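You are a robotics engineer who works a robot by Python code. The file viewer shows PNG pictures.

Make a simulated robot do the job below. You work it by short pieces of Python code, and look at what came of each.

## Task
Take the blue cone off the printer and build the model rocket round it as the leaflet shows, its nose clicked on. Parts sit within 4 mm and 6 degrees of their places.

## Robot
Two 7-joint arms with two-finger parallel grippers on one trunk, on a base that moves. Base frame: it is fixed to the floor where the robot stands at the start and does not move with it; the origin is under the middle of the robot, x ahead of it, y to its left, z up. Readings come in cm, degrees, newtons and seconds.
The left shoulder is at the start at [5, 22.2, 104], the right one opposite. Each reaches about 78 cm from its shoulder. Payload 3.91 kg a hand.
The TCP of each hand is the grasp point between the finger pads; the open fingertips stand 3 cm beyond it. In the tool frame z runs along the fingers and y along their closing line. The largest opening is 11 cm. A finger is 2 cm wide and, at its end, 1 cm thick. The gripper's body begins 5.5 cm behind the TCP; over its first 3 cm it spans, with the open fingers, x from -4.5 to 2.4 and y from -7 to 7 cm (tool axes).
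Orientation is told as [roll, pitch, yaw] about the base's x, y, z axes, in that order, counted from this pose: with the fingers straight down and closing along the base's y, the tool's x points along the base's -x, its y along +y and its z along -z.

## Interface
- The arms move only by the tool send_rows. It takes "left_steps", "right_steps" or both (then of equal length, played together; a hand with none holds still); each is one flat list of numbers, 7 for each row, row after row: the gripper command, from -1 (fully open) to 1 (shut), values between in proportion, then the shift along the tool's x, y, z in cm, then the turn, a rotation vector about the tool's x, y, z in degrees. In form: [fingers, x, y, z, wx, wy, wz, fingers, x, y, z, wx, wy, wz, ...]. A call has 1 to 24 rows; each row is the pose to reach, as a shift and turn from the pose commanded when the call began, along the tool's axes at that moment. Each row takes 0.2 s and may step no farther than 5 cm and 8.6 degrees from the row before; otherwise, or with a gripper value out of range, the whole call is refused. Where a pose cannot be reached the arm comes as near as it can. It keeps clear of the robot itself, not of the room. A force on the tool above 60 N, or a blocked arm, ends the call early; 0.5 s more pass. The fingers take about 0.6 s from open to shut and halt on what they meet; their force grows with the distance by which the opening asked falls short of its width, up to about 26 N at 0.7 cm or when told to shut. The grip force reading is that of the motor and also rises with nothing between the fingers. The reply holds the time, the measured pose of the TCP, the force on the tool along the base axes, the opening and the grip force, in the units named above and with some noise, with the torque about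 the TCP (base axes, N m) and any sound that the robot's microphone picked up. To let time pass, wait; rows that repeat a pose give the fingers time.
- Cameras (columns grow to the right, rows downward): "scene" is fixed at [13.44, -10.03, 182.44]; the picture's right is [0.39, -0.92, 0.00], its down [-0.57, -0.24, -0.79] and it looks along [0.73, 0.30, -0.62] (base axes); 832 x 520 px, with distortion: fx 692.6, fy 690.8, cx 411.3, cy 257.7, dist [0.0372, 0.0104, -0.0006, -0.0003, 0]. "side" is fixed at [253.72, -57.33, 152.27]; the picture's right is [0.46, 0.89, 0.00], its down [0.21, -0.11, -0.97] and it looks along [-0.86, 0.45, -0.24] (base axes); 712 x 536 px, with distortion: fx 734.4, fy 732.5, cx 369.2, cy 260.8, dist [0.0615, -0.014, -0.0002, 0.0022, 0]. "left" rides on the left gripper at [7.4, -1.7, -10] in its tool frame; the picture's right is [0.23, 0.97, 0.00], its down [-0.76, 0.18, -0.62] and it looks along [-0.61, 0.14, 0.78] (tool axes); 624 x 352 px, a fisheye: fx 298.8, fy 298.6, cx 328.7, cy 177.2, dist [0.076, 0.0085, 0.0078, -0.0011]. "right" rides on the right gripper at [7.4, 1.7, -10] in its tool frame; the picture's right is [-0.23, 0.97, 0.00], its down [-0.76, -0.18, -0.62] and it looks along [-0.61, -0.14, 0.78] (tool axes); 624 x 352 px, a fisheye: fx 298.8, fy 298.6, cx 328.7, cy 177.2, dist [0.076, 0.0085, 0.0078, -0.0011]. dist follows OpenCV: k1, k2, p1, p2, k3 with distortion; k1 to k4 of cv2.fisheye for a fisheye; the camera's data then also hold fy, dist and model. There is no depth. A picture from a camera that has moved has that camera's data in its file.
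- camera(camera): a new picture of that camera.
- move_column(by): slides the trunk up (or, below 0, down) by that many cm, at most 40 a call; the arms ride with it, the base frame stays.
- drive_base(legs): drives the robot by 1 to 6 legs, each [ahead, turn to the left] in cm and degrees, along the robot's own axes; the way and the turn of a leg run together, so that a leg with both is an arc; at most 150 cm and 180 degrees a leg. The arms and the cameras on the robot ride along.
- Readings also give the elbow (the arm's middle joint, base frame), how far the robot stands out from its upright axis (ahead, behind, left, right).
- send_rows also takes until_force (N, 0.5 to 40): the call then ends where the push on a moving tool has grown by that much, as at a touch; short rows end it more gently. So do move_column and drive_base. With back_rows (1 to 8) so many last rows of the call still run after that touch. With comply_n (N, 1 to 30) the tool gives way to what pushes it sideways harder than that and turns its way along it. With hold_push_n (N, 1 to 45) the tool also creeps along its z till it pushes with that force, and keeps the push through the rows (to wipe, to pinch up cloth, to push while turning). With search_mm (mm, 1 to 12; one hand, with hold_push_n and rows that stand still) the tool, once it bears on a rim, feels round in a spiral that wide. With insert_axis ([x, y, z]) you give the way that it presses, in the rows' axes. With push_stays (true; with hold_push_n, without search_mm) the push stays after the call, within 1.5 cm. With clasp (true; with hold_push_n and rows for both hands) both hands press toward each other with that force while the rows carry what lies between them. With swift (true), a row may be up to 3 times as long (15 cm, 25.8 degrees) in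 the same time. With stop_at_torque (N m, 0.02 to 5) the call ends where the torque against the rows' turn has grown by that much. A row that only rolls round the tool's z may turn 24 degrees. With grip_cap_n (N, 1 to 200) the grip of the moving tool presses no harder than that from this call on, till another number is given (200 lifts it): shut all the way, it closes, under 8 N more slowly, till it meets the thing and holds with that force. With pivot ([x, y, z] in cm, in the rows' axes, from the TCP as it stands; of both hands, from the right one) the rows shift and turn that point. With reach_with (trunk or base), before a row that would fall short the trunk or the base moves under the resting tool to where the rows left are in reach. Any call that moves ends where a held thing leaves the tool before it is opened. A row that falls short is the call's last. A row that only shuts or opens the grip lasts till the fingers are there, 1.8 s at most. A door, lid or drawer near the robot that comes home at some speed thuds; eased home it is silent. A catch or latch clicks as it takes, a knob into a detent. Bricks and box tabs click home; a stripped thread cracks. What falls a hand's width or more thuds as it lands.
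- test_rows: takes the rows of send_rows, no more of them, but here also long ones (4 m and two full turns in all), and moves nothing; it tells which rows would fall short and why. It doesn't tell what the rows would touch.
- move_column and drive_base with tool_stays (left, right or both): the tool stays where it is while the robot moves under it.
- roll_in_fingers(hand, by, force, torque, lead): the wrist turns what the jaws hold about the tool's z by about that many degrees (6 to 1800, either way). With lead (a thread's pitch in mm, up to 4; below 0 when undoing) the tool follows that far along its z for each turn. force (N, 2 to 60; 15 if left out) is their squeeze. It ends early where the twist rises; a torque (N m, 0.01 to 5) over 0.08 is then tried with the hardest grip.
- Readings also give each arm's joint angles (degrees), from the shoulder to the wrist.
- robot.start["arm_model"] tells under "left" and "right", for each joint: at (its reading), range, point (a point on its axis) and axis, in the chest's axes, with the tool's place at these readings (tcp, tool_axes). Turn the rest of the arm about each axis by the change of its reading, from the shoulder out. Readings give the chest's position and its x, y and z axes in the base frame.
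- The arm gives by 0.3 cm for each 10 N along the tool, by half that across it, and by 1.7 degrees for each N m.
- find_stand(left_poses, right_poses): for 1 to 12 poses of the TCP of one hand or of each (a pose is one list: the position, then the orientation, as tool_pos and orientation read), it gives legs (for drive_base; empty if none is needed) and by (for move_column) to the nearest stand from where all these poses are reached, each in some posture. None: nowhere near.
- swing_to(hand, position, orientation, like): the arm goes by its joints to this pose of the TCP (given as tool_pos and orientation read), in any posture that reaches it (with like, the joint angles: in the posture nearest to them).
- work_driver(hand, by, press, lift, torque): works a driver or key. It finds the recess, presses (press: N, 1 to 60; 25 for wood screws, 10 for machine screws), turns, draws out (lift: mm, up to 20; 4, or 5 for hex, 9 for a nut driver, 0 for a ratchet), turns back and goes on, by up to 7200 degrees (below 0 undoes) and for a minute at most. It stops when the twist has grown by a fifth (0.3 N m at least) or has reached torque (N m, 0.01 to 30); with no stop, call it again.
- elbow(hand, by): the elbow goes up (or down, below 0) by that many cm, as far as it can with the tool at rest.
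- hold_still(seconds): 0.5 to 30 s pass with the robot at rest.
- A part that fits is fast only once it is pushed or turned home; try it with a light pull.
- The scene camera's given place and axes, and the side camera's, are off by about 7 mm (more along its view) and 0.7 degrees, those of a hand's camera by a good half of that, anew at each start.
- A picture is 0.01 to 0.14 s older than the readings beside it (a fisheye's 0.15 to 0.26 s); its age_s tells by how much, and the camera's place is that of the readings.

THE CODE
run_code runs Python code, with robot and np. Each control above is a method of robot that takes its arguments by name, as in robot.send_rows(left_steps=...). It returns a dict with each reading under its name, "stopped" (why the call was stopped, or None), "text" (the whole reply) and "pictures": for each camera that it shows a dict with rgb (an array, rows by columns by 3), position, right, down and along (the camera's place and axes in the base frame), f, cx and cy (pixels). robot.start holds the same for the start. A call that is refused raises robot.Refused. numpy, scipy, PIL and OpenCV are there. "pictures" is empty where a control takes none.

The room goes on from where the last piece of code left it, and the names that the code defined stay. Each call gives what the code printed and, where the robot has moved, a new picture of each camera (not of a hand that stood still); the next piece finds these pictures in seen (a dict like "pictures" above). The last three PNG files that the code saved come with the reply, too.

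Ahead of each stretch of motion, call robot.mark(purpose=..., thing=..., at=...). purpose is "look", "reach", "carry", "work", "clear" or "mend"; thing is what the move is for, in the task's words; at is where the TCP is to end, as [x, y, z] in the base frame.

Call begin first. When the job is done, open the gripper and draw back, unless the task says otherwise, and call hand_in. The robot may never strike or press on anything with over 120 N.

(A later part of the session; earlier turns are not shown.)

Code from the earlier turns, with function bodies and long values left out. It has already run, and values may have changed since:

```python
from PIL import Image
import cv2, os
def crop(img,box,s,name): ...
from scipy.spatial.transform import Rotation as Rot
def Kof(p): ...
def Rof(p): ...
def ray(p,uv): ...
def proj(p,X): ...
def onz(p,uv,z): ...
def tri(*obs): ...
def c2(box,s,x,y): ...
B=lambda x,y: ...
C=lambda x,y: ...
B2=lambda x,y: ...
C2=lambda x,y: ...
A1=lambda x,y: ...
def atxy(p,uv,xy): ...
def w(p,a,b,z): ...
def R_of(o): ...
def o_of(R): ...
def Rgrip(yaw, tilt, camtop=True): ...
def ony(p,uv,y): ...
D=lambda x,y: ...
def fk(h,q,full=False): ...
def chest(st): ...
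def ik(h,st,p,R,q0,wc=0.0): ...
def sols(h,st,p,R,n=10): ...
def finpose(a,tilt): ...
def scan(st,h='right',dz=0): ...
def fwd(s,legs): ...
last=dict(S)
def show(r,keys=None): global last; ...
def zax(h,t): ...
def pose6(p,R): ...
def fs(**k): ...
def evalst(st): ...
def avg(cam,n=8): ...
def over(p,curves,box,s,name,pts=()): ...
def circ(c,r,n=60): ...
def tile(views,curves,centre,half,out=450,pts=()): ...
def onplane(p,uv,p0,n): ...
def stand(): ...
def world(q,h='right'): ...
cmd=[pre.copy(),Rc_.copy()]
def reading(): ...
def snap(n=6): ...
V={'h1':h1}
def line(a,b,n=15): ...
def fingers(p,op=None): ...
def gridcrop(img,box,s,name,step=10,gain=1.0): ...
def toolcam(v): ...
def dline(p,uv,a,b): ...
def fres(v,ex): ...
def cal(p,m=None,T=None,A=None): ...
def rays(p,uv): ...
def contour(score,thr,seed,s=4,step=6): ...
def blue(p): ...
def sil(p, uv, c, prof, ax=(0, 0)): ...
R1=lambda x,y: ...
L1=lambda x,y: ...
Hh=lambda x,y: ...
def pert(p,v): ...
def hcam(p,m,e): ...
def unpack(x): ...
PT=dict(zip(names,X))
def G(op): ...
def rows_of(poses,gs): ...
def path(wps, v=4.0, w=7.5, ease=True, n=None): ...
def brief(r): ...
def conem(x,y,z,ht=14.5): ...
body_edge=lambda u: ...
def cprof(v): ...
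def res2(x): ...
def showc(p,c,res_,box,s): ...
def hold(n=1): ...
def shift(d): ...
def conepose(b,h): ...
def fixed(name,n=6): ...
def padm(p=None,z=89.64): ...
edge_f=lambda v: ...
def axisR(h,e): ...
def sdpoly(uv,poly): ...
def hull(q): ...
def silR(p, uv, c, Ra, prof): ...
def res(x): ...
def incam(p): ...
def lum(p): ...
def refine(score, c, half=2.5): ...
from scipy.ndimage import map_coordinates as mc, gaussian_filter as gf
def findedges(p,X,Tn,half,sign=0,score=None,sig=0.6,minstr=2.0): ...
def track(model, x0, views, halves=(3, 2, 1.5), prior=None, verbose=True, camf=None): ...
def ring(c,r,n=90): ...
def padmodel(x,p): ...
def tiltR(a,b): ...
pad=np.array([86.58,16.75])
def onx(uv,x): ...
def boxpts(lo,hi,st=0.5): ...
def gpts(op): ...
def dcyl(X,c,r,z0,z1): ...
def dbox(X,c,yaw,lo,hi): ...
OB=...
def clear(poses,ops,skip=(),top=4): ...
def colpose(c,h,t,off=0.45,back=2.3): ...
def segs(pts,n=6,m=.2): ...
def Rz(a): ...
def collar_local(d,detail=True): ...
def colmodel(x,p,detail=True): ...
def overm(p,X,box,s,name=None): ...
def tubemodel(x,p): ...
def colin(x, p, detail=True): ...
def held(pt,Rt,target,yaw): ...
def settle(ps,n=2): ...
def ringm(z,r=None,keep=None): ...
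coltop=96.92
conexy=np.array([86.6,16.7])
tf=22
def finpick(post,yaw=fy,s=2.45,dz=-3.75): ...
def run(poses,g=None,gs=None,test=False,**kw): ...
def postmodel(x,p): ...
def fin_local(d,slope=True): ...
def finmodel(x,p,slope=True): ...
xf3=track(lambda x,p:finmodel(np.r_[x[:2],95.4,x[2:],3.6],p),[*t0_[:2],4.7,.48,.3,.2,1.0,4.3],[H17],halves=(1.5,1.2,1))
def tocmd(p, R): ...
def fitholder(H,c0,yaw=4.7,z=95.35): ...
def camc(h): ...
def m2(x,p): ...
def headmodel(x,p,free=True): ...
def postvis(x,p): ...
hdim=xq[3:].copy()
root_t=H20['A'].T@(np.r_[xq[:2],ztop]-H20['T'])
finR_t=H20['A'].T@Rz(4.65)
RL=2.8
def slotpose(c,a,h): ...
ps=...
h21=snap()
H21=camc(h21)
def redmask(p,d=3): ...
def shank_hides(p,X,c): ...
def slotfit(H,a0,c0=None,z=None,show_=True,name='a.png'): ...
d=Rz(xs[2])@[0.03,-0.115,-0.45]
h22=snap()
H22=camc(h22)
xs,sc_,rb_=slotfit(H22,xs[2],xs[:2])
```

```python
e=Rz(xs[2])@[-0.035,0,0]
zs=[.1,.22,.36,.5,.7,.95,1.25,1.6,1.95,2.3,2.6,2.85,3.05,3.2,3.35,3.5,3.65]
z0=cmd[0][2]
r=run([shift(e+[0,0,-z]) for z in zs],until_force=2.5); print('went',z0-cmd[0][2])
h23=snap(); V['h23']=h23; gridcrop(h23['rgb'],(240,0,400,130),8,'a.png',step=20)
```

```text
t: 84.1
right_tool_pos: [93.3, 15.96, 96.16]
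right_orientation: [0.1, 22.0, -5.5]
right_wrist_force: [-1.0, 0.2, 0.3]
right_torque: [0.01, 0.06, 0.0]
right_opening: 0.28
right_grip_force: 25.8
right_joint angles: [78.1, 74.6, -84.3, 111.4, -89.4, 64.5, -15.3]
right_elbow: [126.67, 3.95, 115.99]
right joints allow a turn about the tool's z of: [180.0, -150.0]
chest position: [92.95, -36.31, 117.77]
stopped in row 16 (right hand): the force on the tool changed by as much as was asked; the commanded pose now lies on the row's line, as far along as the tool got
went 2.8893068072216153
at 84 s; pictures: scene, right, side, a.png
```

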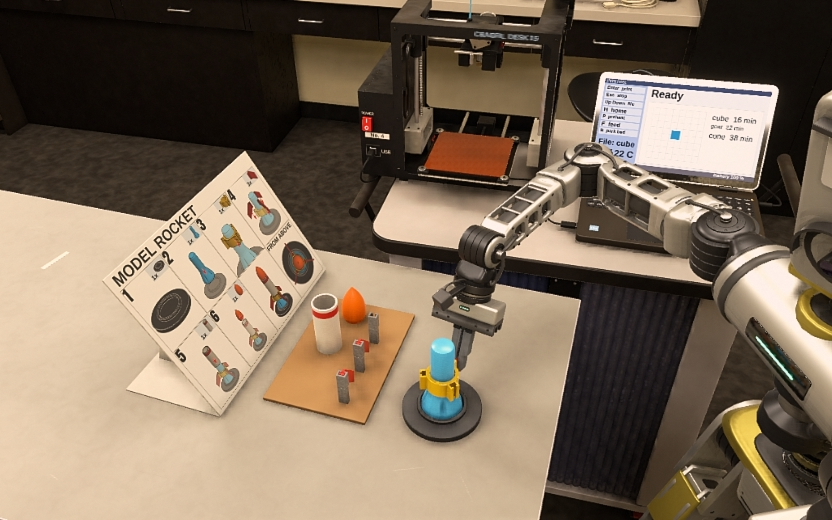

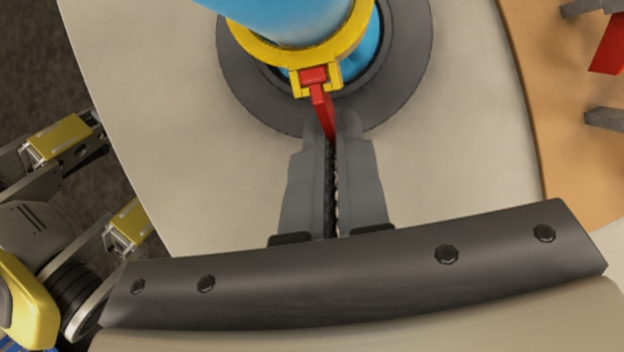

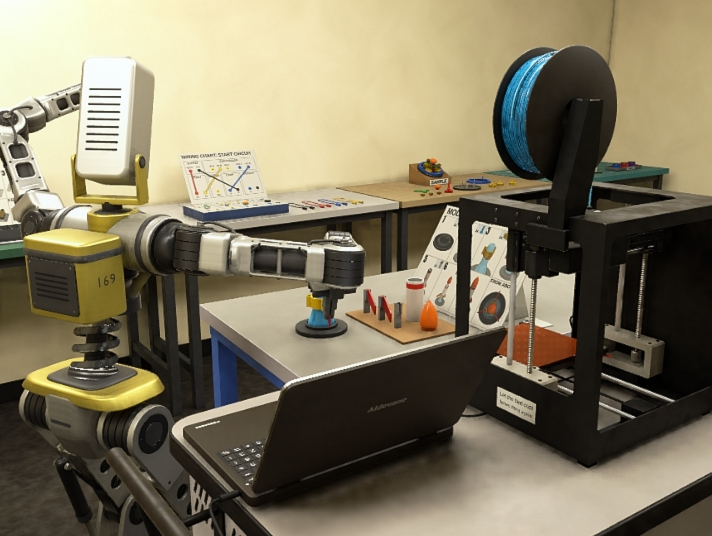

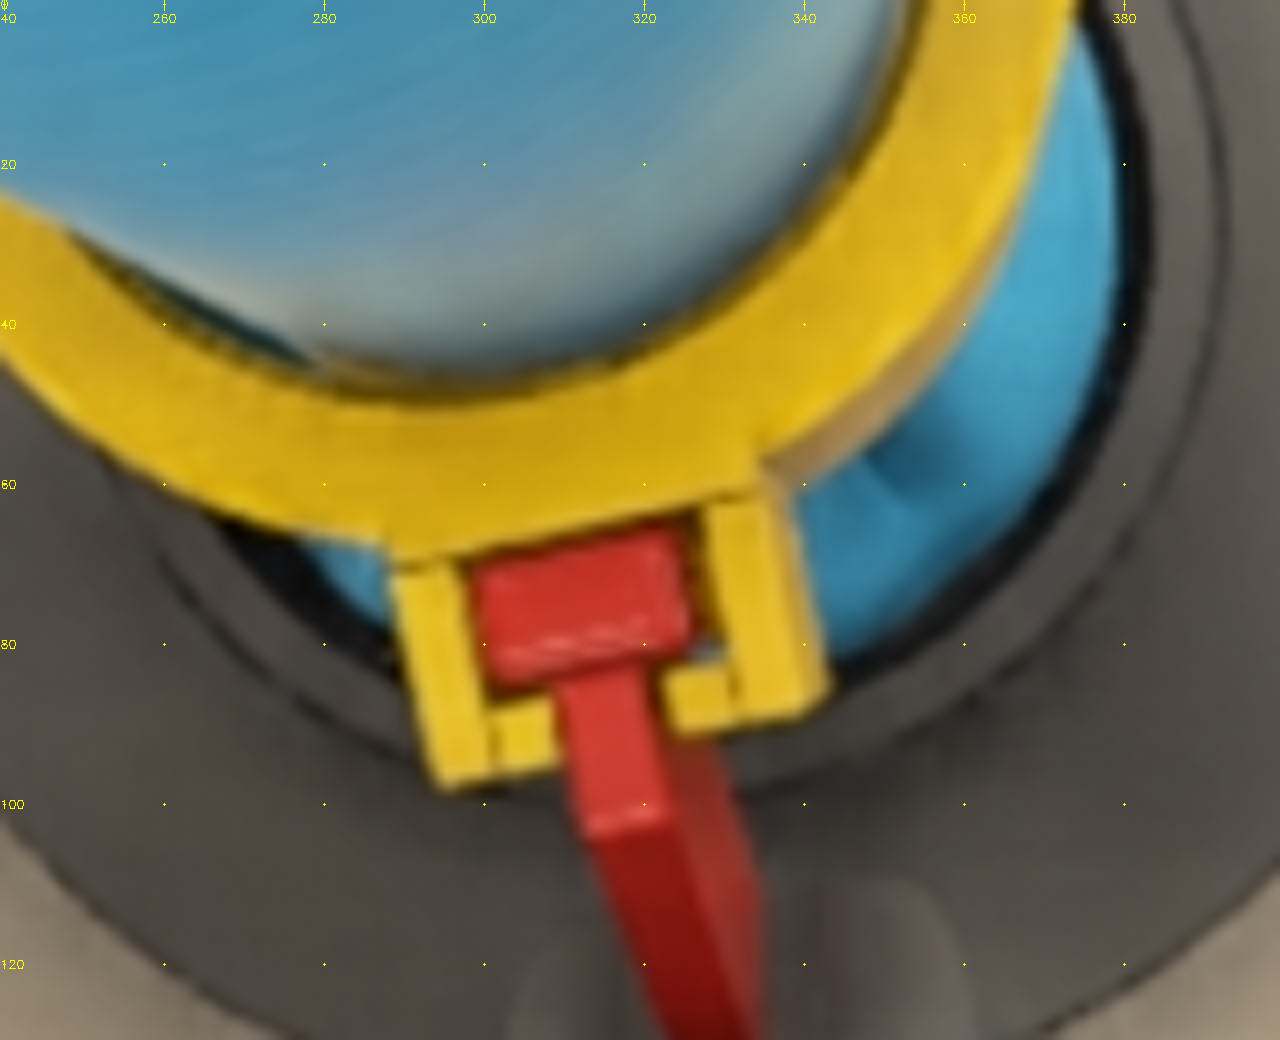

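```python
cmd[0][2]-=0.12
conexy=np.array([86.56,16.6]); 
PT['p3'][:2]=[96.6,33.9]; PT['p2'][:2]=[89.13,33.28]; PT['p1'][:2]=[81.66,32.66]; PT['tube'][:2]=[92.41,41.28]; PT['nose'][:2]=[101.1,40.37]
OB.pop('fin3')
def finob(a):
    def f(X):
        Y=(X-np.r_[conexy,coltop])@Rz(a); return np.maximum(dbox(X,conexy,a,(2.7,-.2,90.6),(7.35,.2,coltop)),(Y[:,0]-4.05)*.745+Y[:,2]*.667)
    return f
for s_,dz in ((2.45,-3.75),(2.15,-2.9),(2.2,-2.8)): print(s_,dz,clear([finpick(PT['p2'],4.7,s_,dz)],2.4,skip=('fin2',)))
Tf,Rf=finpick(PT['p2'],4.7,2.2,-2.85); pref=Tf+[0.3,0,3.0]
ps=path([(cmd[0]-3.5*cmd[1][:,2]+[0,0,1],cmd[1]),([94,26,103.5],Rgrip(181,22)),(pref+[0,-.5,2.5],Rf),(pref,Rf)],v=3.2,w=7)
print(len(ps),clear(ps,2.6,skip=('fin2',))); t=run(ps,test=True)
```

```text
2.45 -3.75 [(0.04, ('body', 'tube'), 0), (0.91, ('fL', 'p2'), 0), (0.91, ('fR', 'p2'), 0), (1.64, ('fL', 'p3'), 0)]
2.15 -2.9 [(0.56, ('body', 'tube'), 0), (0.66, ('fL', 'p2'), 0), (0.66, ('fR', 'p2'), 0), (2.22, ('fL', 'p3'), 0)]
2.2 -2.8 [(0.65, ('body', 'tube'), 0), (0.7, ('fL', 'p2'), 0), (0.7, ('fR', 'p2'), 0), (2.22, ('fL', 'p3'), 0)]
10 [(1.08, ('fR', 'p2'), 9), (1.1, ('fL', 'p2'), 9), (1.49, ('fR', 'lug-6'), 0), (1.52, ('fL', 'lug-6'), 0)]
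10 every row is in reach
at 84 s; pictures: scene, side
```

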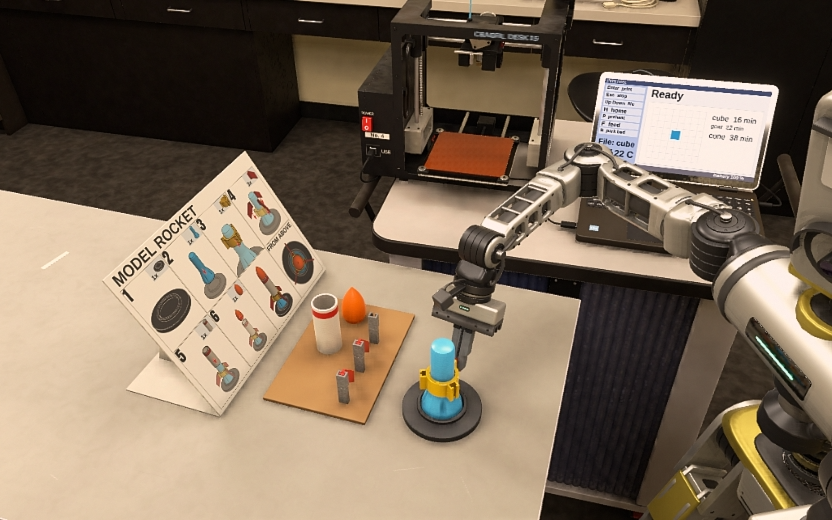

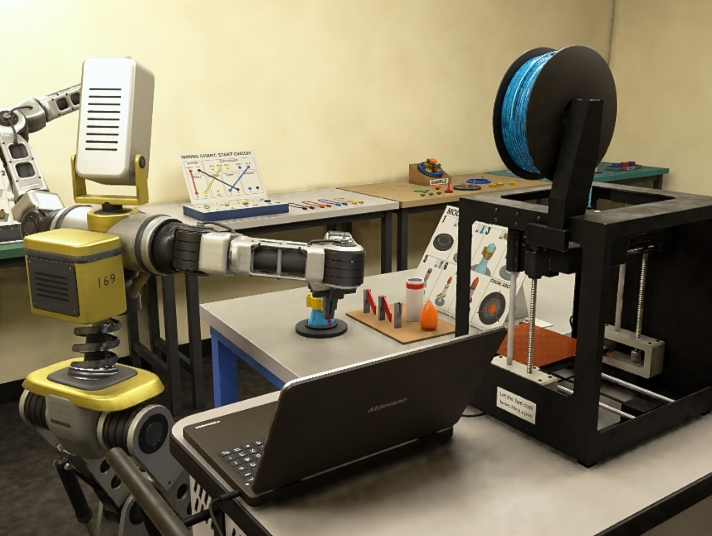

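```python
OB['finA']=finob(-6); cl=clear(ps,2.6,skip=('fin2',)); print(cl)
assert cl[0][0]>0.6
robot.mark(purpose='clear',thing='red fin',at=[float(v) for v in ps[1][0]])
r=run(hold(1),gs=[G(2.6)])
robot.mark(purpose='reach',thing='red fin',at=[float(v) for v in Tf])
r=run(settle(ps))
def findhead(H,guess,z):
    # centre of the holder's grey top, by a coarse search, then an edge fit
    im=gf(H['rgb'].astype(float),(.8,.8,0)); gm=np.sqrt((np.gradient(im,axis=0)**2+np.gradient(im,axis=1)**2).sum(2))
    Xa=postmodel([0,0,0,4.7,.63,.835],H)[0]; Xb=segs([((-.35,-.55,0),(-.35,.55,0)),((-.35,-.55,0),(.35,-.55,0)),((-.35,.55,0),(.35,.55,0))],6)[0]@Rz(4.7).T; X=np.r_[Xa,Xb]; best=None
    for ex in np.arange(-.6,.61,.04):
        for ey in np.arange(-.6,.61,.04):
            s=mc(gm,proj(H,X+[guess[0]+ex,guess[1]+ey,z]).T[::-1],order=1,mode='nearest').mean()
            if best is None or s>best[0]: best=(s,[guess[0]+ex,guess[1]+ey])
    return track(lambda x,p:postmodel(np.r_[x[:2],z,x[2],.63,.835],p),[*best[1],4.7],[H],halves=(1.2,1.2),prior=lambda x:[(x[2]-4.6)/.3])
h24=snap(); V['h24']=h24; H24=camc(h24); s24=fixed('scene'); d24=fixed('side')
xh=findhead(H24,PT['p2'],95.35)
xf=track(lambda x,p:finmodel(np.r_[x[:2],95.4,x[2],xf3[3:],3.6],p),[*xh[:2],4.7],[H24],halves=(1.5,1.2,1))
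over(H24,[postmodel(np.r_[xh[:2],95.35,xh[2],.63,.835],H24)[0],finmodel(np.r_[xf[:2],95.4,xf[2],xf3[3:],3.6],H24)[0]],np.array([280,45,380,175]),8,'a.png')
Image.fromarray(tile([s24,d24],[],(*pad,95),10,out=600)).save('b.png')
```

```text
[(1.07, ('fR', 'finA'), 0), (1.08, ('fR', 'p2'), 9), (1.1, ('fL', 'p2'), 9), (1.13, ('fL', 'finA'), 0)]
t: 84.6
right_tool_pos: [93.29, 15.95, 96.16]
right_orientation: [0.1, 22.0, -5.5]
right_wrist_force: [0.2, -0.4, 0.1]
right_mean force: [0.55, 0.43, 0.06]
right_torque: [-0.02, 0.01, 0.0]
right_opening: 2.57
right_grip_force: 0.1
right_joint angles: [78.1, 74.6, -84.3, 111.5, -89.4, 64.5, -15.3]
right_elbow: [126.67, 3.95, 115.99]
right joints allow a turn about the tool's z of: [180.0, -150.0]
chest position: [92.95, -36.3, 117.78]
err [0.08 0.05 0.12] [0.16 0.06 0.44]
t: 87.1
right_tool_pos: [92.78, 33.51, 98.25]
right_orientation: [0.2, 22.1, 5.0]
right_wrist_force: [-0.1, -0.6, -0.3]
right_mean force: [0.35, 0.28, -0.18]
right_torque: [0.01, 0.02, -0.02]
right_opening: 2.57
right_grip_force: 0.1
right_joint angles: [81.8, 48.7, -76.7, 50.2, -79.4, 81.1, -61.8]
right_elbow: [114.76, 9.33, 115.19]
right joints allow a turn about the tool's z of: [230.0, -110.0]
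chest position: [92.95, -36.3, 117.78]
err [ 0.04 -0.04 -0.03] [0.18 0.12 0.22]
[89.03 33.27  4.59] med 0.12 n [30]
[89.04 33.27  4.4 ] med 0.1 n [71]
at 87 s; pictures: scene, right, side, a.png, b.png
```

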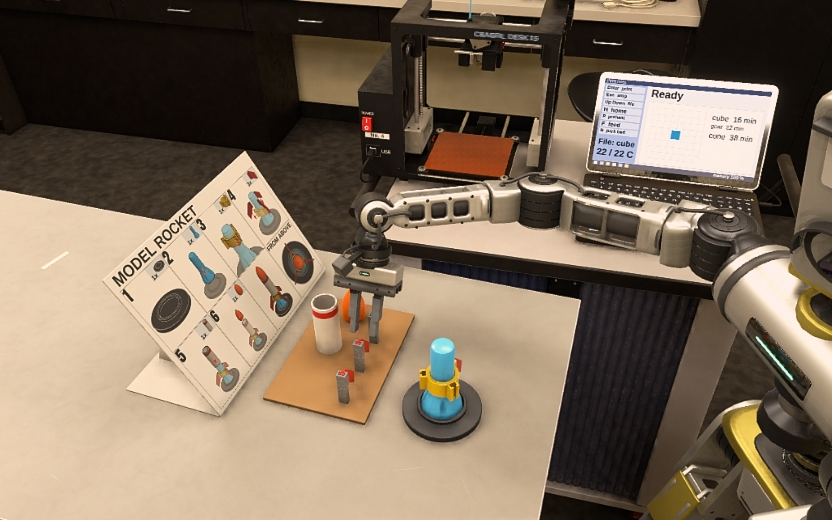

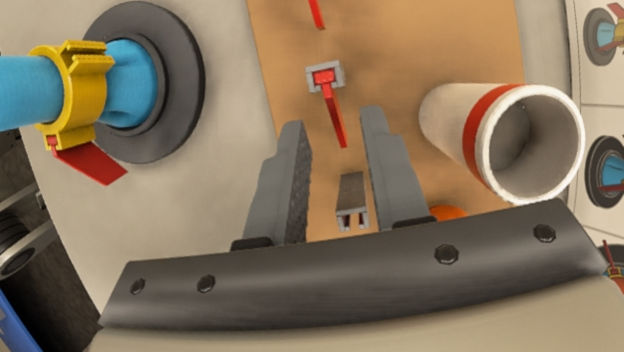

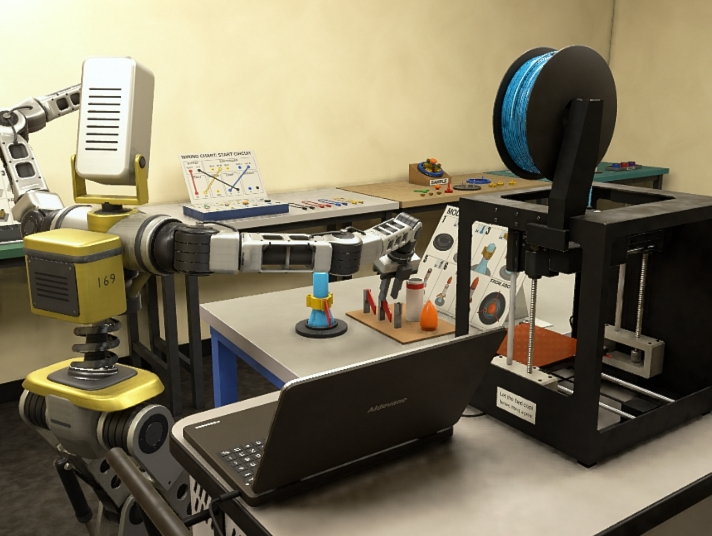

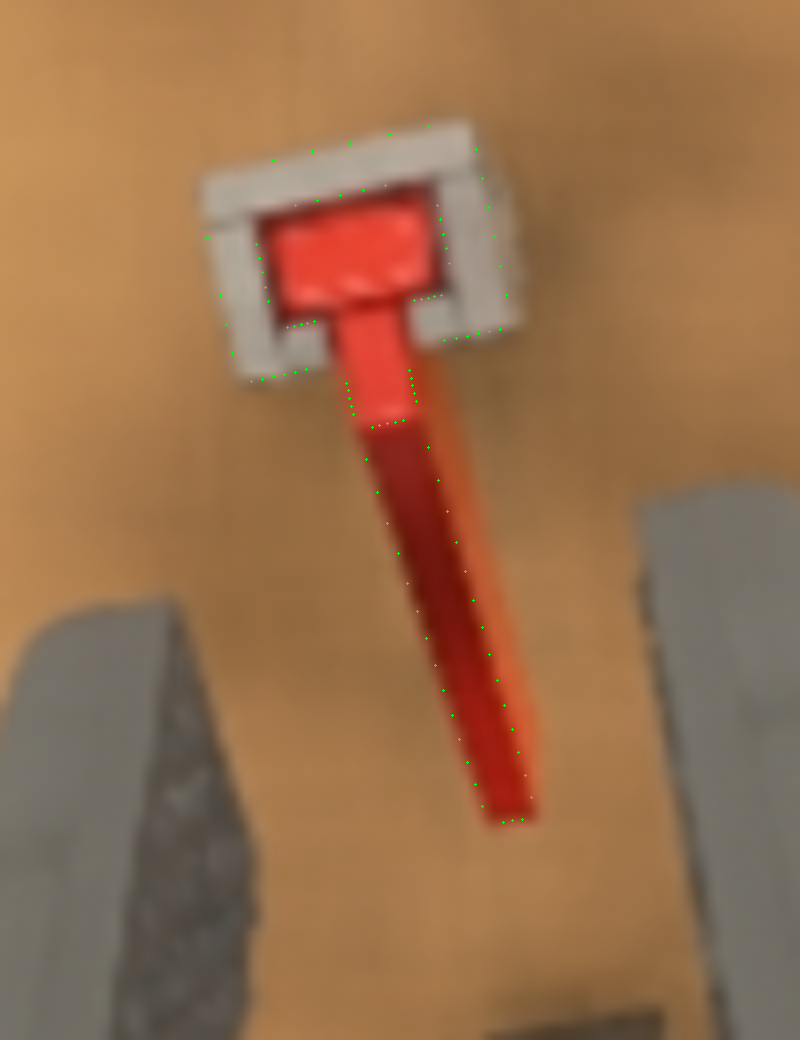

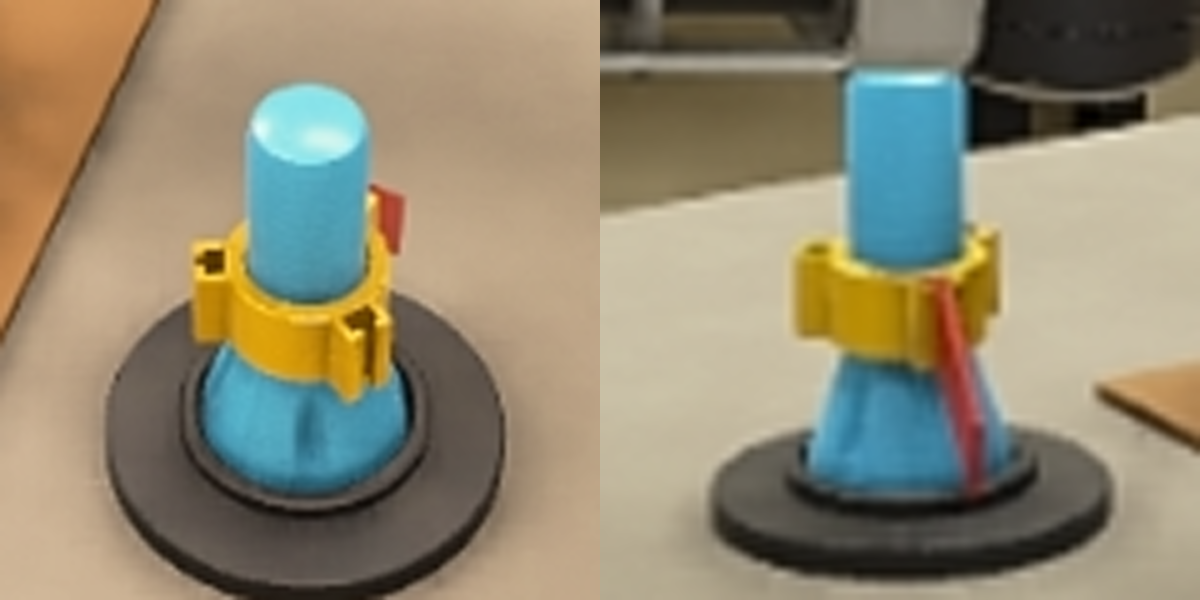

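```python
def pickfin(xf,s_,dz):
    Rf=Rgrip(180+4.6,tf); Tf=np.r_[xf[:2],95.35+dz]+Rz(xf[2])@[s_,-0.03,0]-3*Rf[:,2]
    r=run(path([(Tf,Rf)],v=.55,ease=False),until_force=3)
    assert not r['stopped']
    r=run(hold(2),gs=[1.0,1.0]); a=snap()
    return a
h25=pickfin(xf,2.2,-2.85); V['h25']=h25; H25=camc(h25)
xh25=findhead(H25,xh,95.35)
print(last['right_opening'],last['right_wrist_force'])
robot.mark(purpose='carry',thing='red fin',at=[83.9,22.6,96.8])
r=run(settle([shift([0,0,z]) for z in (.4,.9,1.4,1.9,2.4,2.8,3.1)]),until_force=8)
h26=snap(); V['h26']=h26; H26=camc(h26)
def inhand(Hin,Hout,xh,name='a.png'):
    global root_t,finR_t
    zt=95.35+Hout['T'][2]-Hin['T'][2]
    xq=track(lambda x,p:headmodel(np.r_[x[:2],zt,4.6,hdim],p),xh[:2],[Hout],halves=(2.5,1.5,1.2))
    print('root top - holder',Rz(4.6).T[:2,:2]@(xq[:2]-xh[:2]))
    root_t=Hout['A'].T@(np.r_[xq[:2],zt]-Hout['T']); finR_t=Hout['A'].T@Rz(4.6); print(root_t)
    bot=np.array([[-.28,.46,-RL],[.28,.46,-RL]])@Rz(4.6).T+np.r_[xq[:2],zt]; u=proj(Hout,np.r_[xq[:2],zt])[0].astype(int)
    a=over(Hin,[postmodel(np.r_[xh[:2],95.35,xh[2],.63,.835],Hin)[0]],np.r_[u-[30,28],u+[40,42]],11,None)
    b=over(Hout,[headmodel(np.r_[xq[:2],zt,4.6,hdim],Hout)[0],postmodel(np.r_[xh[:2],95.35,xh[2],.63,.835],Hout)[0],line(*bot,5)],np.r_[u-[30,28],u+[40,42]],11,None)
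    Image.fromarray(np.hstack([a,b])).save(name)
inhand(H25,H26,xh25)
```

```text
t: 88.8
right_tool_pos: [92.34, 33.57, 95.32]
right_orientation: [0.2, 22.1, 5.0]
right_wrist_force: [0.2, 0.0, -0.5]
right_torque: [-0.02, -0.01, 0.01]
right_opening: 2.57
right_grip_force: 0.1
right_joint angles: [78.7, 47.5, -76.8, 48.9, -79.4, 77.9, -63.0]
right_elbow: [114.17, 9.58, 113.74]
right joints allow a turn about the tool's z of: [230.0, -110.0]
chest position: [92.95, -36.3, 117.78]
err [-0.01  0.07  0.04] [0.18 0.12 0.32]
t: 89.6
right_tool_pos: [92.34, 33.53, 95.33]
right_orientation: [0.1, 22.1, 4.6]
right_wrist_force: [-0.5, -0.4, 0.1]
right_mean force: [-0.23, -0.16, 0.01]
right_torque: [0.01, 0.04, 0.03]
right_opening: 0.26
right_grip_force: 25.7
right_joint angles: [78.6, 47.8, -76.8, 49.4, -79.5, 77.6, -62.3]
right_elbow: [114.25, 9.4, 114.25]
right joints allow a turn about the tool's z of: [230.0, -110.0]
chest position: [92.95, -36.3, 117.78]
err [-0.01  0.03  0.05] [ 0.08  0.11 -0.04]
[89.1  33.23  4.62] med 0.18 n [30]
0.26 [-0.5, -0.4, 0.1]
t: 91.6
right_tool_pos: [92.44, 33.51, 98.46]
right_orientation: [0.1, 22.1, 4.6]
right_wrist_force: [0.3, -0.1, -0.2]
right_mean force: [-0.06, 0.36, 0.2]
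right_torque: [0.0, 0.01, 0.04]
right_opening: 0.26
right_grip_force: 25.7
right_joint angles: [81.8, 48.3, -76.4, 50.4, -79.9, 80.9, -60.7]
right_elbow: [114.33, 9.3, 114.91]
right joints allow a turn about the tool's z of: [230.0, -110.0]
chest position: [92.95, -36.3, 117.78]
err [0.09 0.01 0.08] [ 0.08  0.11 -0.04]
[89.15 33.22] med 0.3 n [47]
root top - holder [ 0.05 -0.02]
[ 3.01 -0.02  1.14]
at 92 s; pictures: scene, right, side, a.png
```

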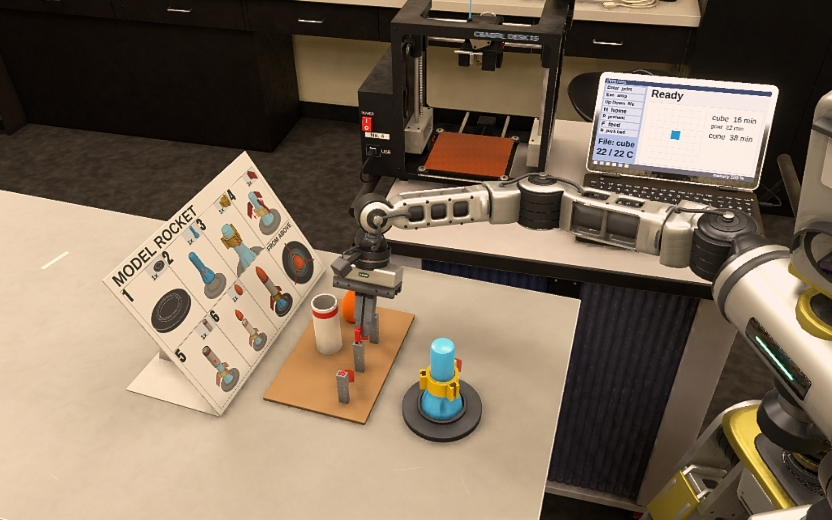

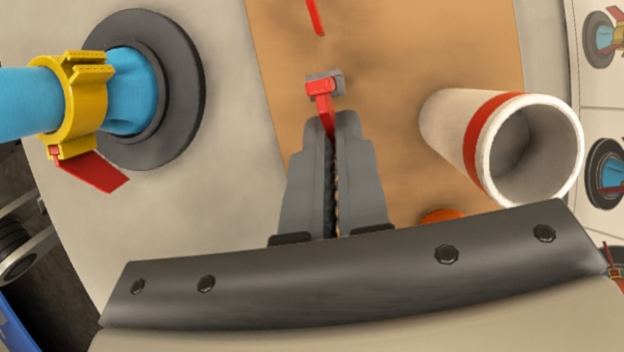

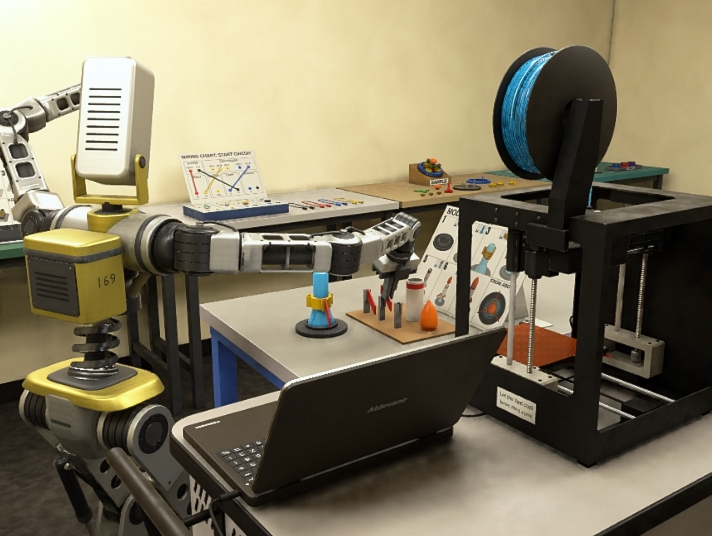

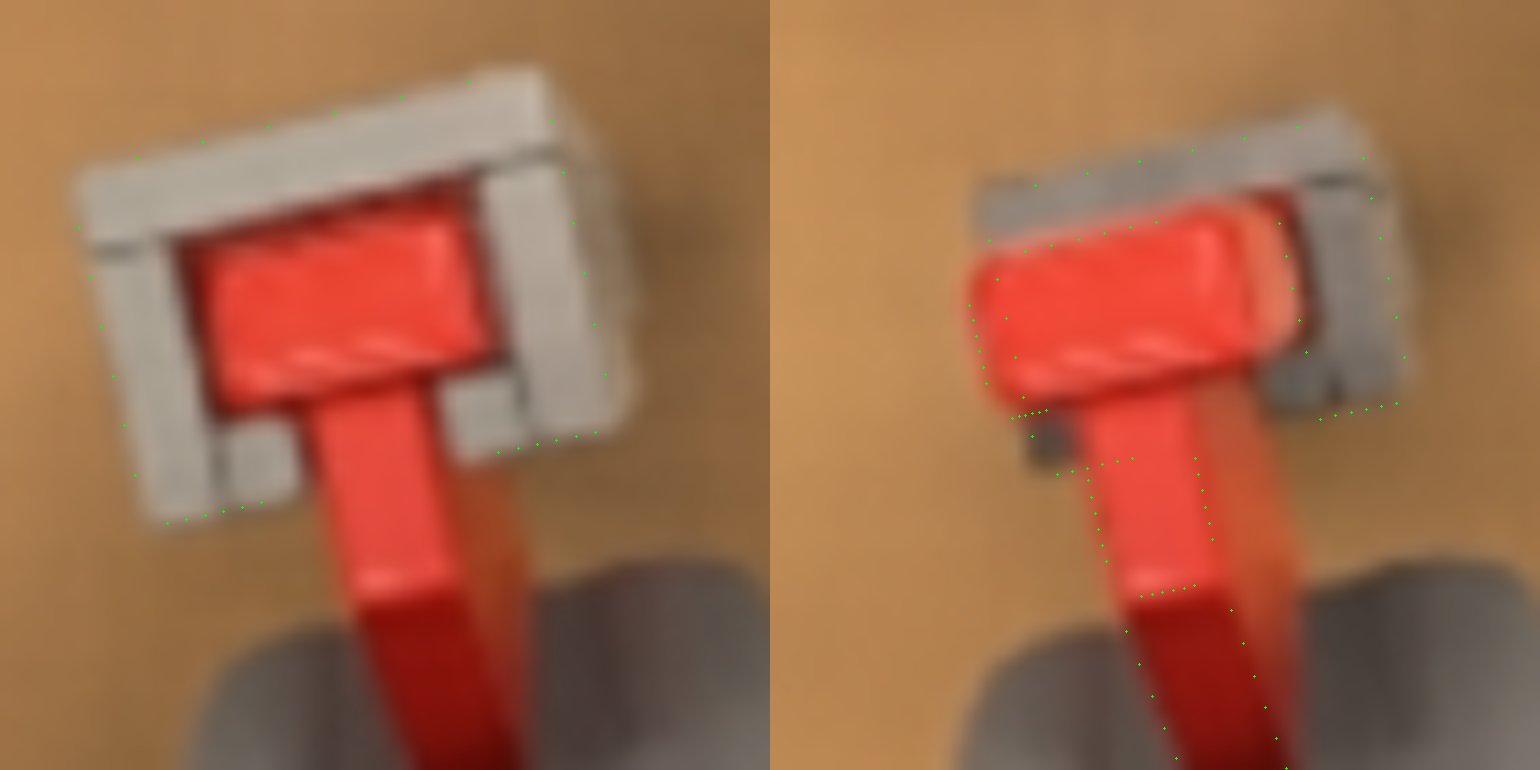

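```python
finR_t=finR_t@Rot.from_euler('y',1.2,degrees=True).as_matrix()
OB.pop('fin2')
finpts=np.r_[boxpts((-.3,-.46,-2.8),(.3,.46,0),.3),[[s,0,z] for s in np.linspace(.3,4.25,14) for z in np.linspace(-max(0,s-1)*1.1,-2.8-max(0,s-.6)*.92,5)]]
def finclear(ps,skip=()):
    out={}
    for i,(p,R) in enumerate(ps):
        X=(finpts@finR_t.T+root_t)@R.T+p
        for k,f_ in OB.items():
            if k not in skip:
                d=float(f_(X).min()); out[k]=min(out.get(k,(9e9,0)),(round(d,2),i))
    return sorted((v[0],k,v[1]) for k,v in out.items())[:4]
def finat(xy,z,a): return held(root_t,finR_t,np.r_[xy,z],a)
Th,Rh=slotpose(conexy,114,RL+.8)
ps=path([shift([0,-.3,1.8]),finat([88.3,27],102,35),finat([85.3,21.8],101.7,98),(Th,Rh)],v=2.5,w=7.5)
print(len(ps),clear(ps+[slotpose(conexy,114,0)],.3),finclear(ps)); t=run(ps+[slotpose(conexy,114,0)],test=True)
q=np.array(last['right_joint angles'])
for p_,R_ in ps[::3]+[ps[-1],slotpose(conexy,114,0)]:
    q,e,m,el=ik('right',stand(),p_,R_,q,0.2); print(round(e,2),round(m),q.round(),el.round())
```

```text
17 [(0.55, ('fL', 'lug114'), 17), (0.55, ('fR', 'lug114'), 17), (1.55, ('fL', 'collar'), 17), (1.55, ('fR', 'collar'), 17)] [(0.57, 'lug114', 16), (0.66, 'cone', 16), (0.8, 'collar', 16), (0.91, 'p2', 0)]
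18 every row is in reach
0.0 34 [ 84.  50. -79.  52. -78.  81. -60.] [115.   9. 116.]
0.0 27 [ 89.  49. -84.  54. -73.  88. -75.] [114.  10. 118.]
0.0 22 [ 93.  45. -92.  52. -67.  93. -94.] [112.  10. 119.]
0.0 17 [  96.   36. -101.   43.  -63.   98. -116.] [107.  10. 120.]
0.0 13 [  97.   27. -108.   35.  -61.  102. -138.] [103.   9. 121.]
0.0 13 [  98.   26. -111.   45.  -62.  102. -150.] [103.   9. 121.]
0.0 14 [  99.   26. -111.   47.  -62.  101. -152.] [103.   9. 121.]
0.0 17 [  94.   26. -110.   46.  -65.   98. -152.] [103.   9. 119.]
at 92 s; pictures: scene, side
```

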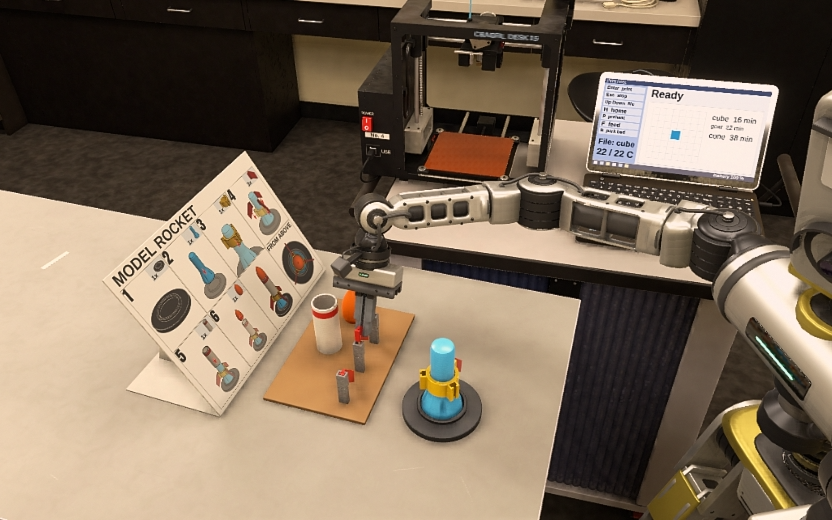

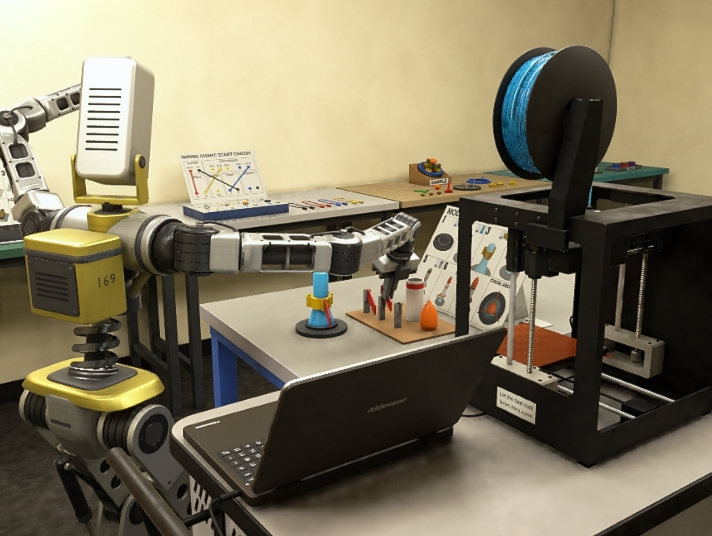

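```python
def lugfit(H,x,name='a.png',z=None):
    z=coltop if z is None else z; hw,L=.835,3.665; rm=redmask(H,1)
    Xl,Tl=segs([((3.0,-hw,0),(L,-hw,0)),((L,-hw,0),(L,-.3,0)),((L,.3,0),(L,hw,0)),((3.385,.28,0),(3.385,.53,0)),((2.75,.545,0),(3.35,.545,0))],10,.12)
    def m(v,p):
        X=Xl@Rz(x[2]).T+np.r_[v,z]; u=np.clip(np.round(proj(p,X)).astype(int),0,[623,351]); return X,Tl@Rz(x[2]).T,~rm[u[:,1],u[:,0]]
    v=track(m,x[:2],[H],halves=(2.6,1.6,1.2)); X,_,k=m(v,H); sc=np.r_[v,z]+Rz(x[2])@[3.035,0,0]
    rt=H['T']+H['A']@root_t; Rf_=H['A']@finR_t; rb=rt+Rf_@[0,0,-RL]; off=Rz(x[2]).T@(sc-rb); print('LUG: slot - root bottom (radial, side, z)',off)
    rbp=np.array([[-.28,.46,0],[.28,.46,0]])@Rf_.T+rb; u=proj(H,rt)[0].astype(int)
    over(H,[X[k],line(*rbp,5)],np.r_[u-[45,45],u+[55,40]],13,name)
    return np.r_[v,x[2]],off
print('check on the first fin:'); _rt,_fR=root_t.copy(),finR_t.copy()
r=run(settle(ps))
h27=snap(); V['h27']=h27; H27=camc(h27)
xs,sc_,rb_=slotfit(H27,114,name='b.png'); xl,off=lugfit(H27,xs)
```

```text
check on the first fin:
t: 95.5
right_tool_pos: [84.04, 22.35, 100.57]
right_orientation: [-0.4, 20.7, 114.1]
right_wrist_force: [0.1, -0.5, -0.4]
right_mean force: [-0.21, -0.4, -0.15]
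right_torque: [-0.01, 0.02, -0.04]
right_opening: 0.26
right_grip_force: 25.9
right_joint angles: [88.0, 26.5, -84.1, 45.9, -84.7, 110.6, -149.2]
right_elbow: [102.85, 9.2, 117.39]
right joints allow a turn about the tool's z of: [320.0, -20.0]
chest position: [92.99, -36.38, 117.94]
err [0.04 0.05 0.05] [ 0.24 -0.3   0.24]
[ 86.49  16.69 114.77] med 0.35 n [57]
slot - root bottom (radial, side, z) [ 0.11  0.07 -0.8 ] yaw diff 0.77
[86.51 16.65] med 0.2 n [29]
LUG: slot - root bottom (radial, side, z) [ 0.07  0.07 -0.8 ]
at 96 s; pictures: scene, right, side, b.png, a.png
```

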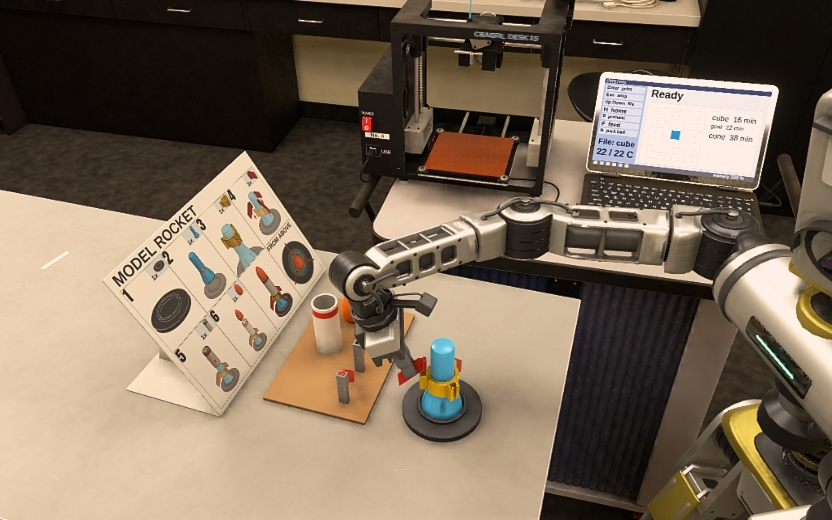

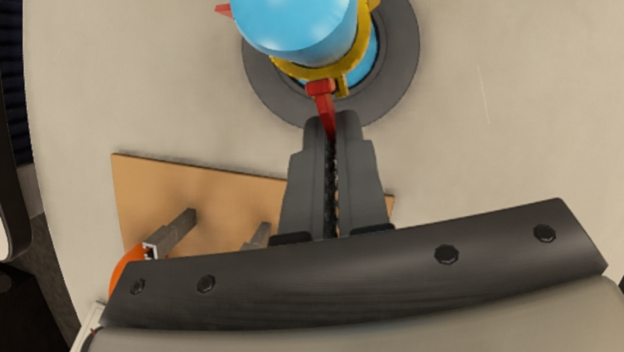

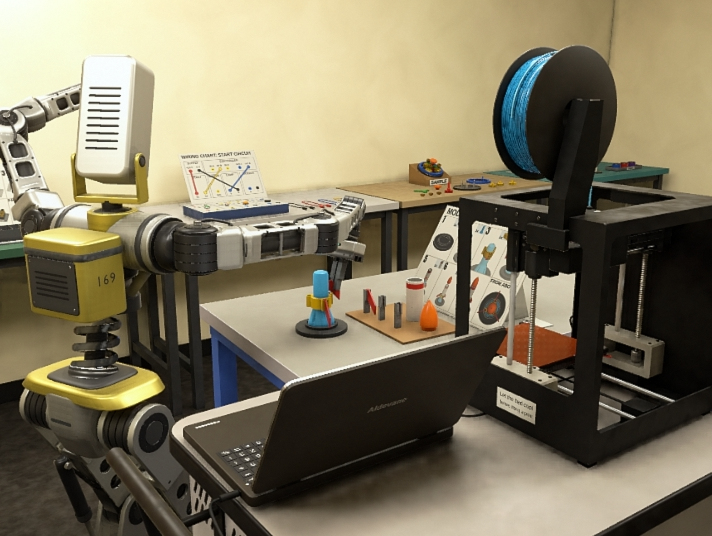

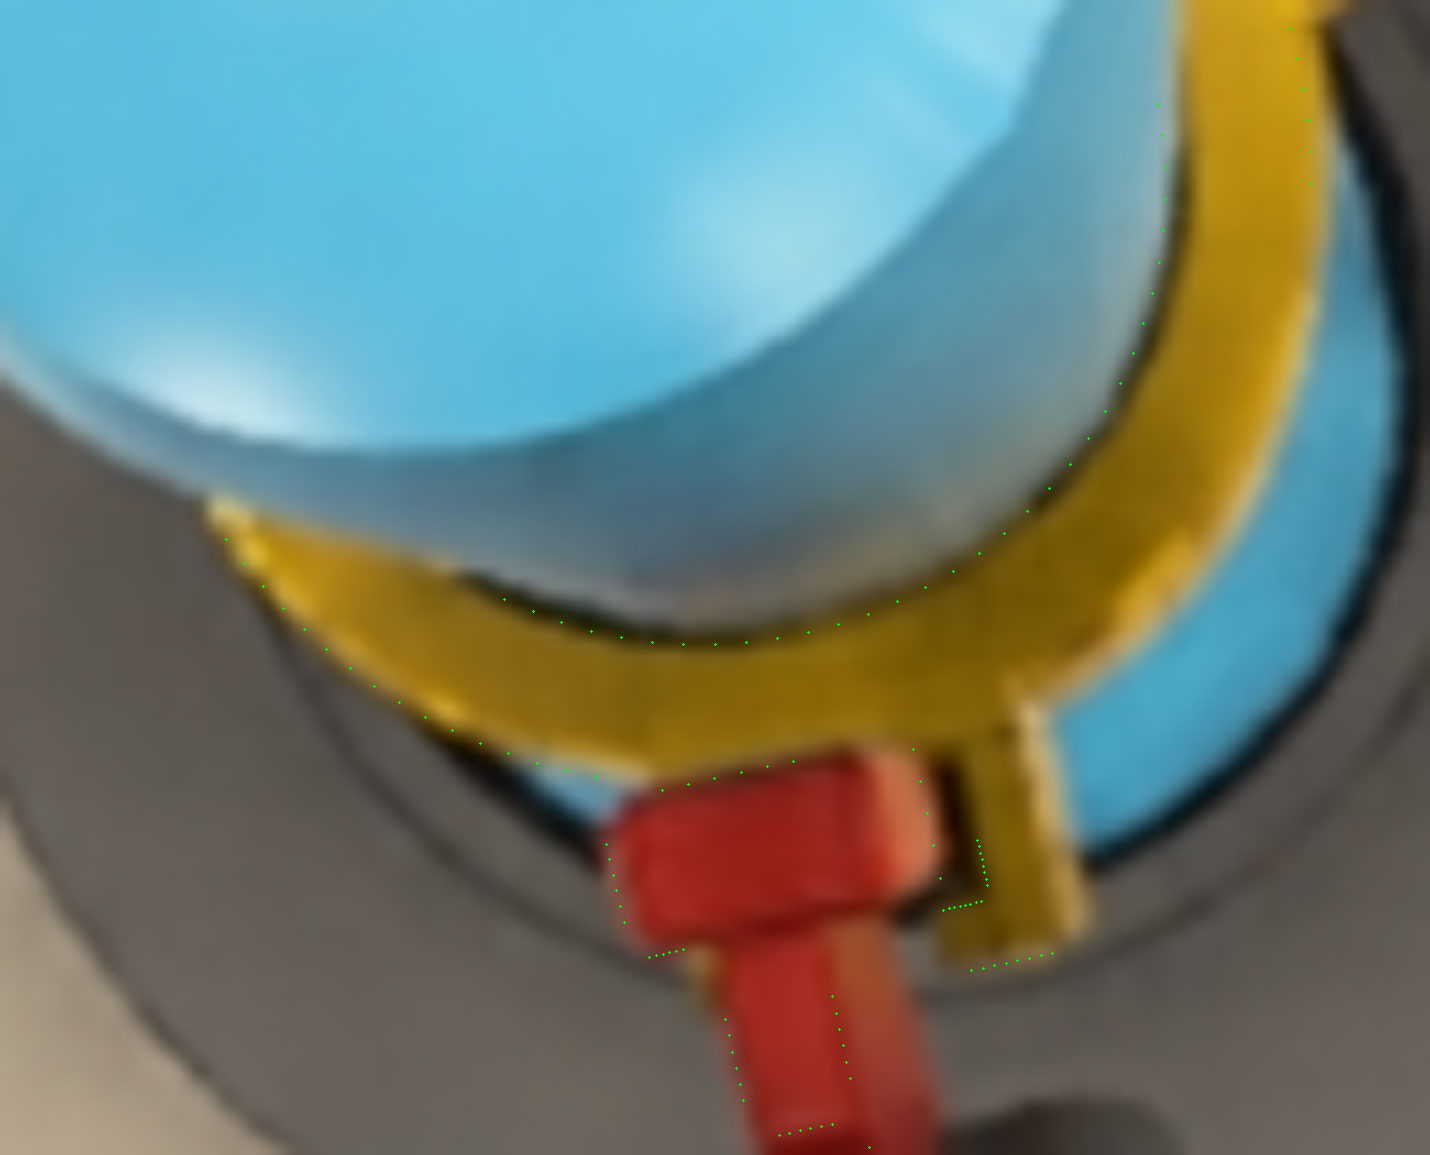

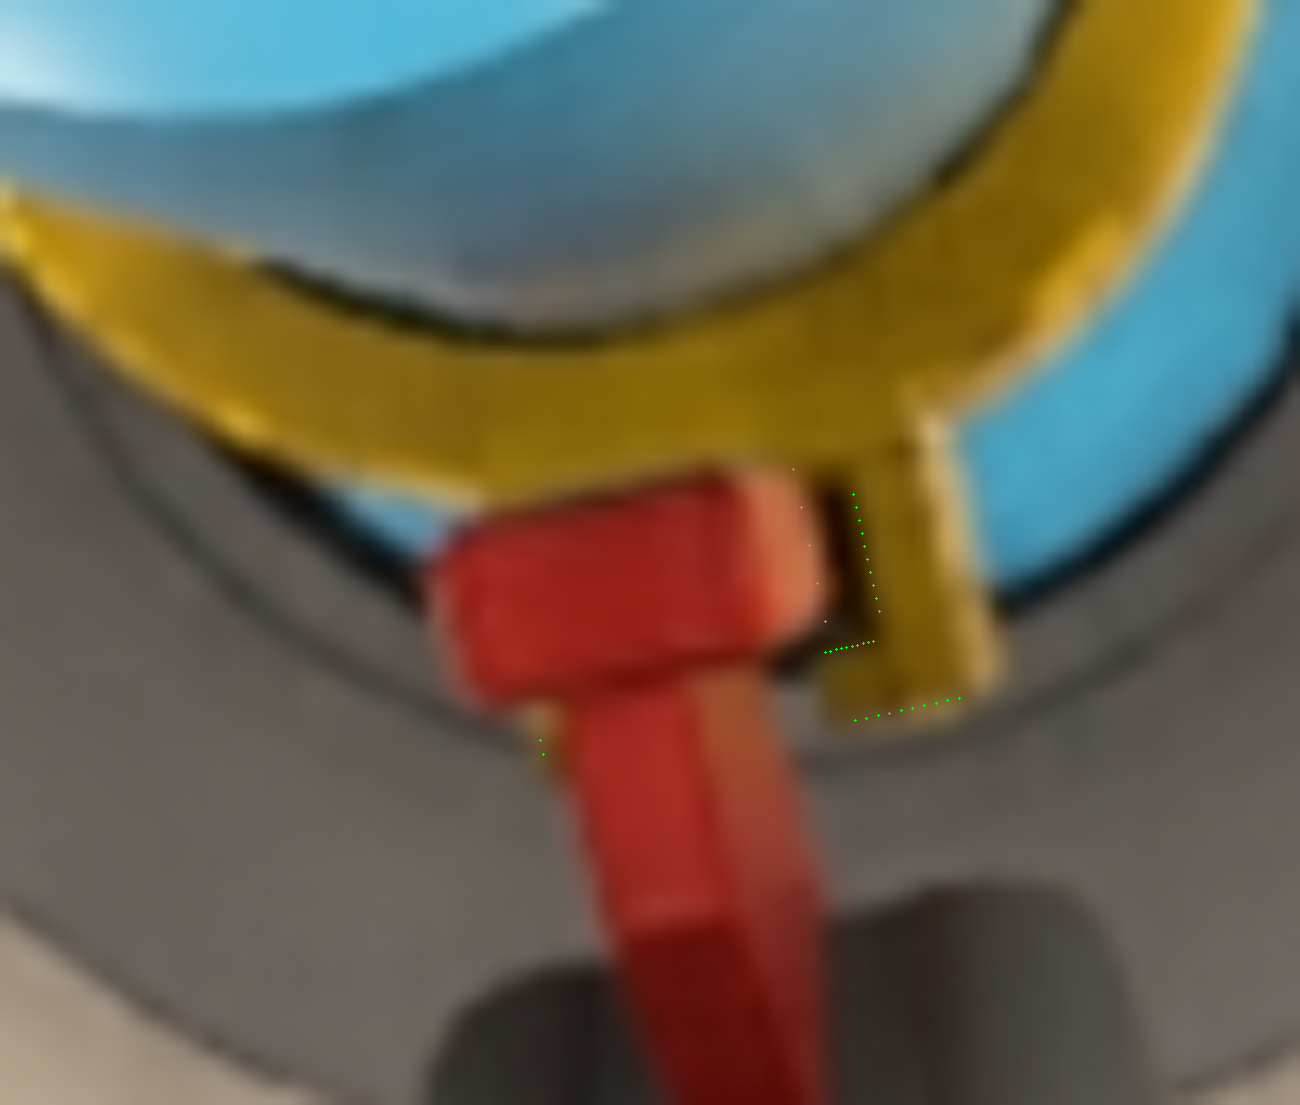

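```python
d=Rz(xl[2])@[0.06,0.05,-0.45]
r=run(settle([shift(d*.6),shift(d)]))
h28=snap(); V['h28']=h28; H28=camc(h28)
xl,off=lugfit(H28,xl)
```

```text
t: 96.4
right_tool_pos: [83.95, 22.34, 99.96]
right_orientation: [-0.2, 20.7, 114.2]
right_wrist_force: [-0.4, 0.7, -0.5]
right_mean force: [0.12, -0.01, -0.35]
right_torque: [0.0, 0.02, 0.02]
right_opening: 0.26
right_grip_force: 25.9
right_joint angles: [87.7, 26.1, -84.2, 45.3, -84.8, 110.1, -149.5]
right_elbow: [102.9, 9.51, 116.81]
right joints allow a turn about the tool's z of: [320.0, -20.0]
chest position: [92.99, -36.38, 117.94]
err [ 0.03  0.01 -0.11] [ 0.17 -0.13  0.27]
[86.6  16.71] med 0.16 n [19]
LUG: slot - root bottom (radial, side, z) [ 0.02 -0.09 -0.35]
at 96 s; pictures: scene, right, side, a.png
```

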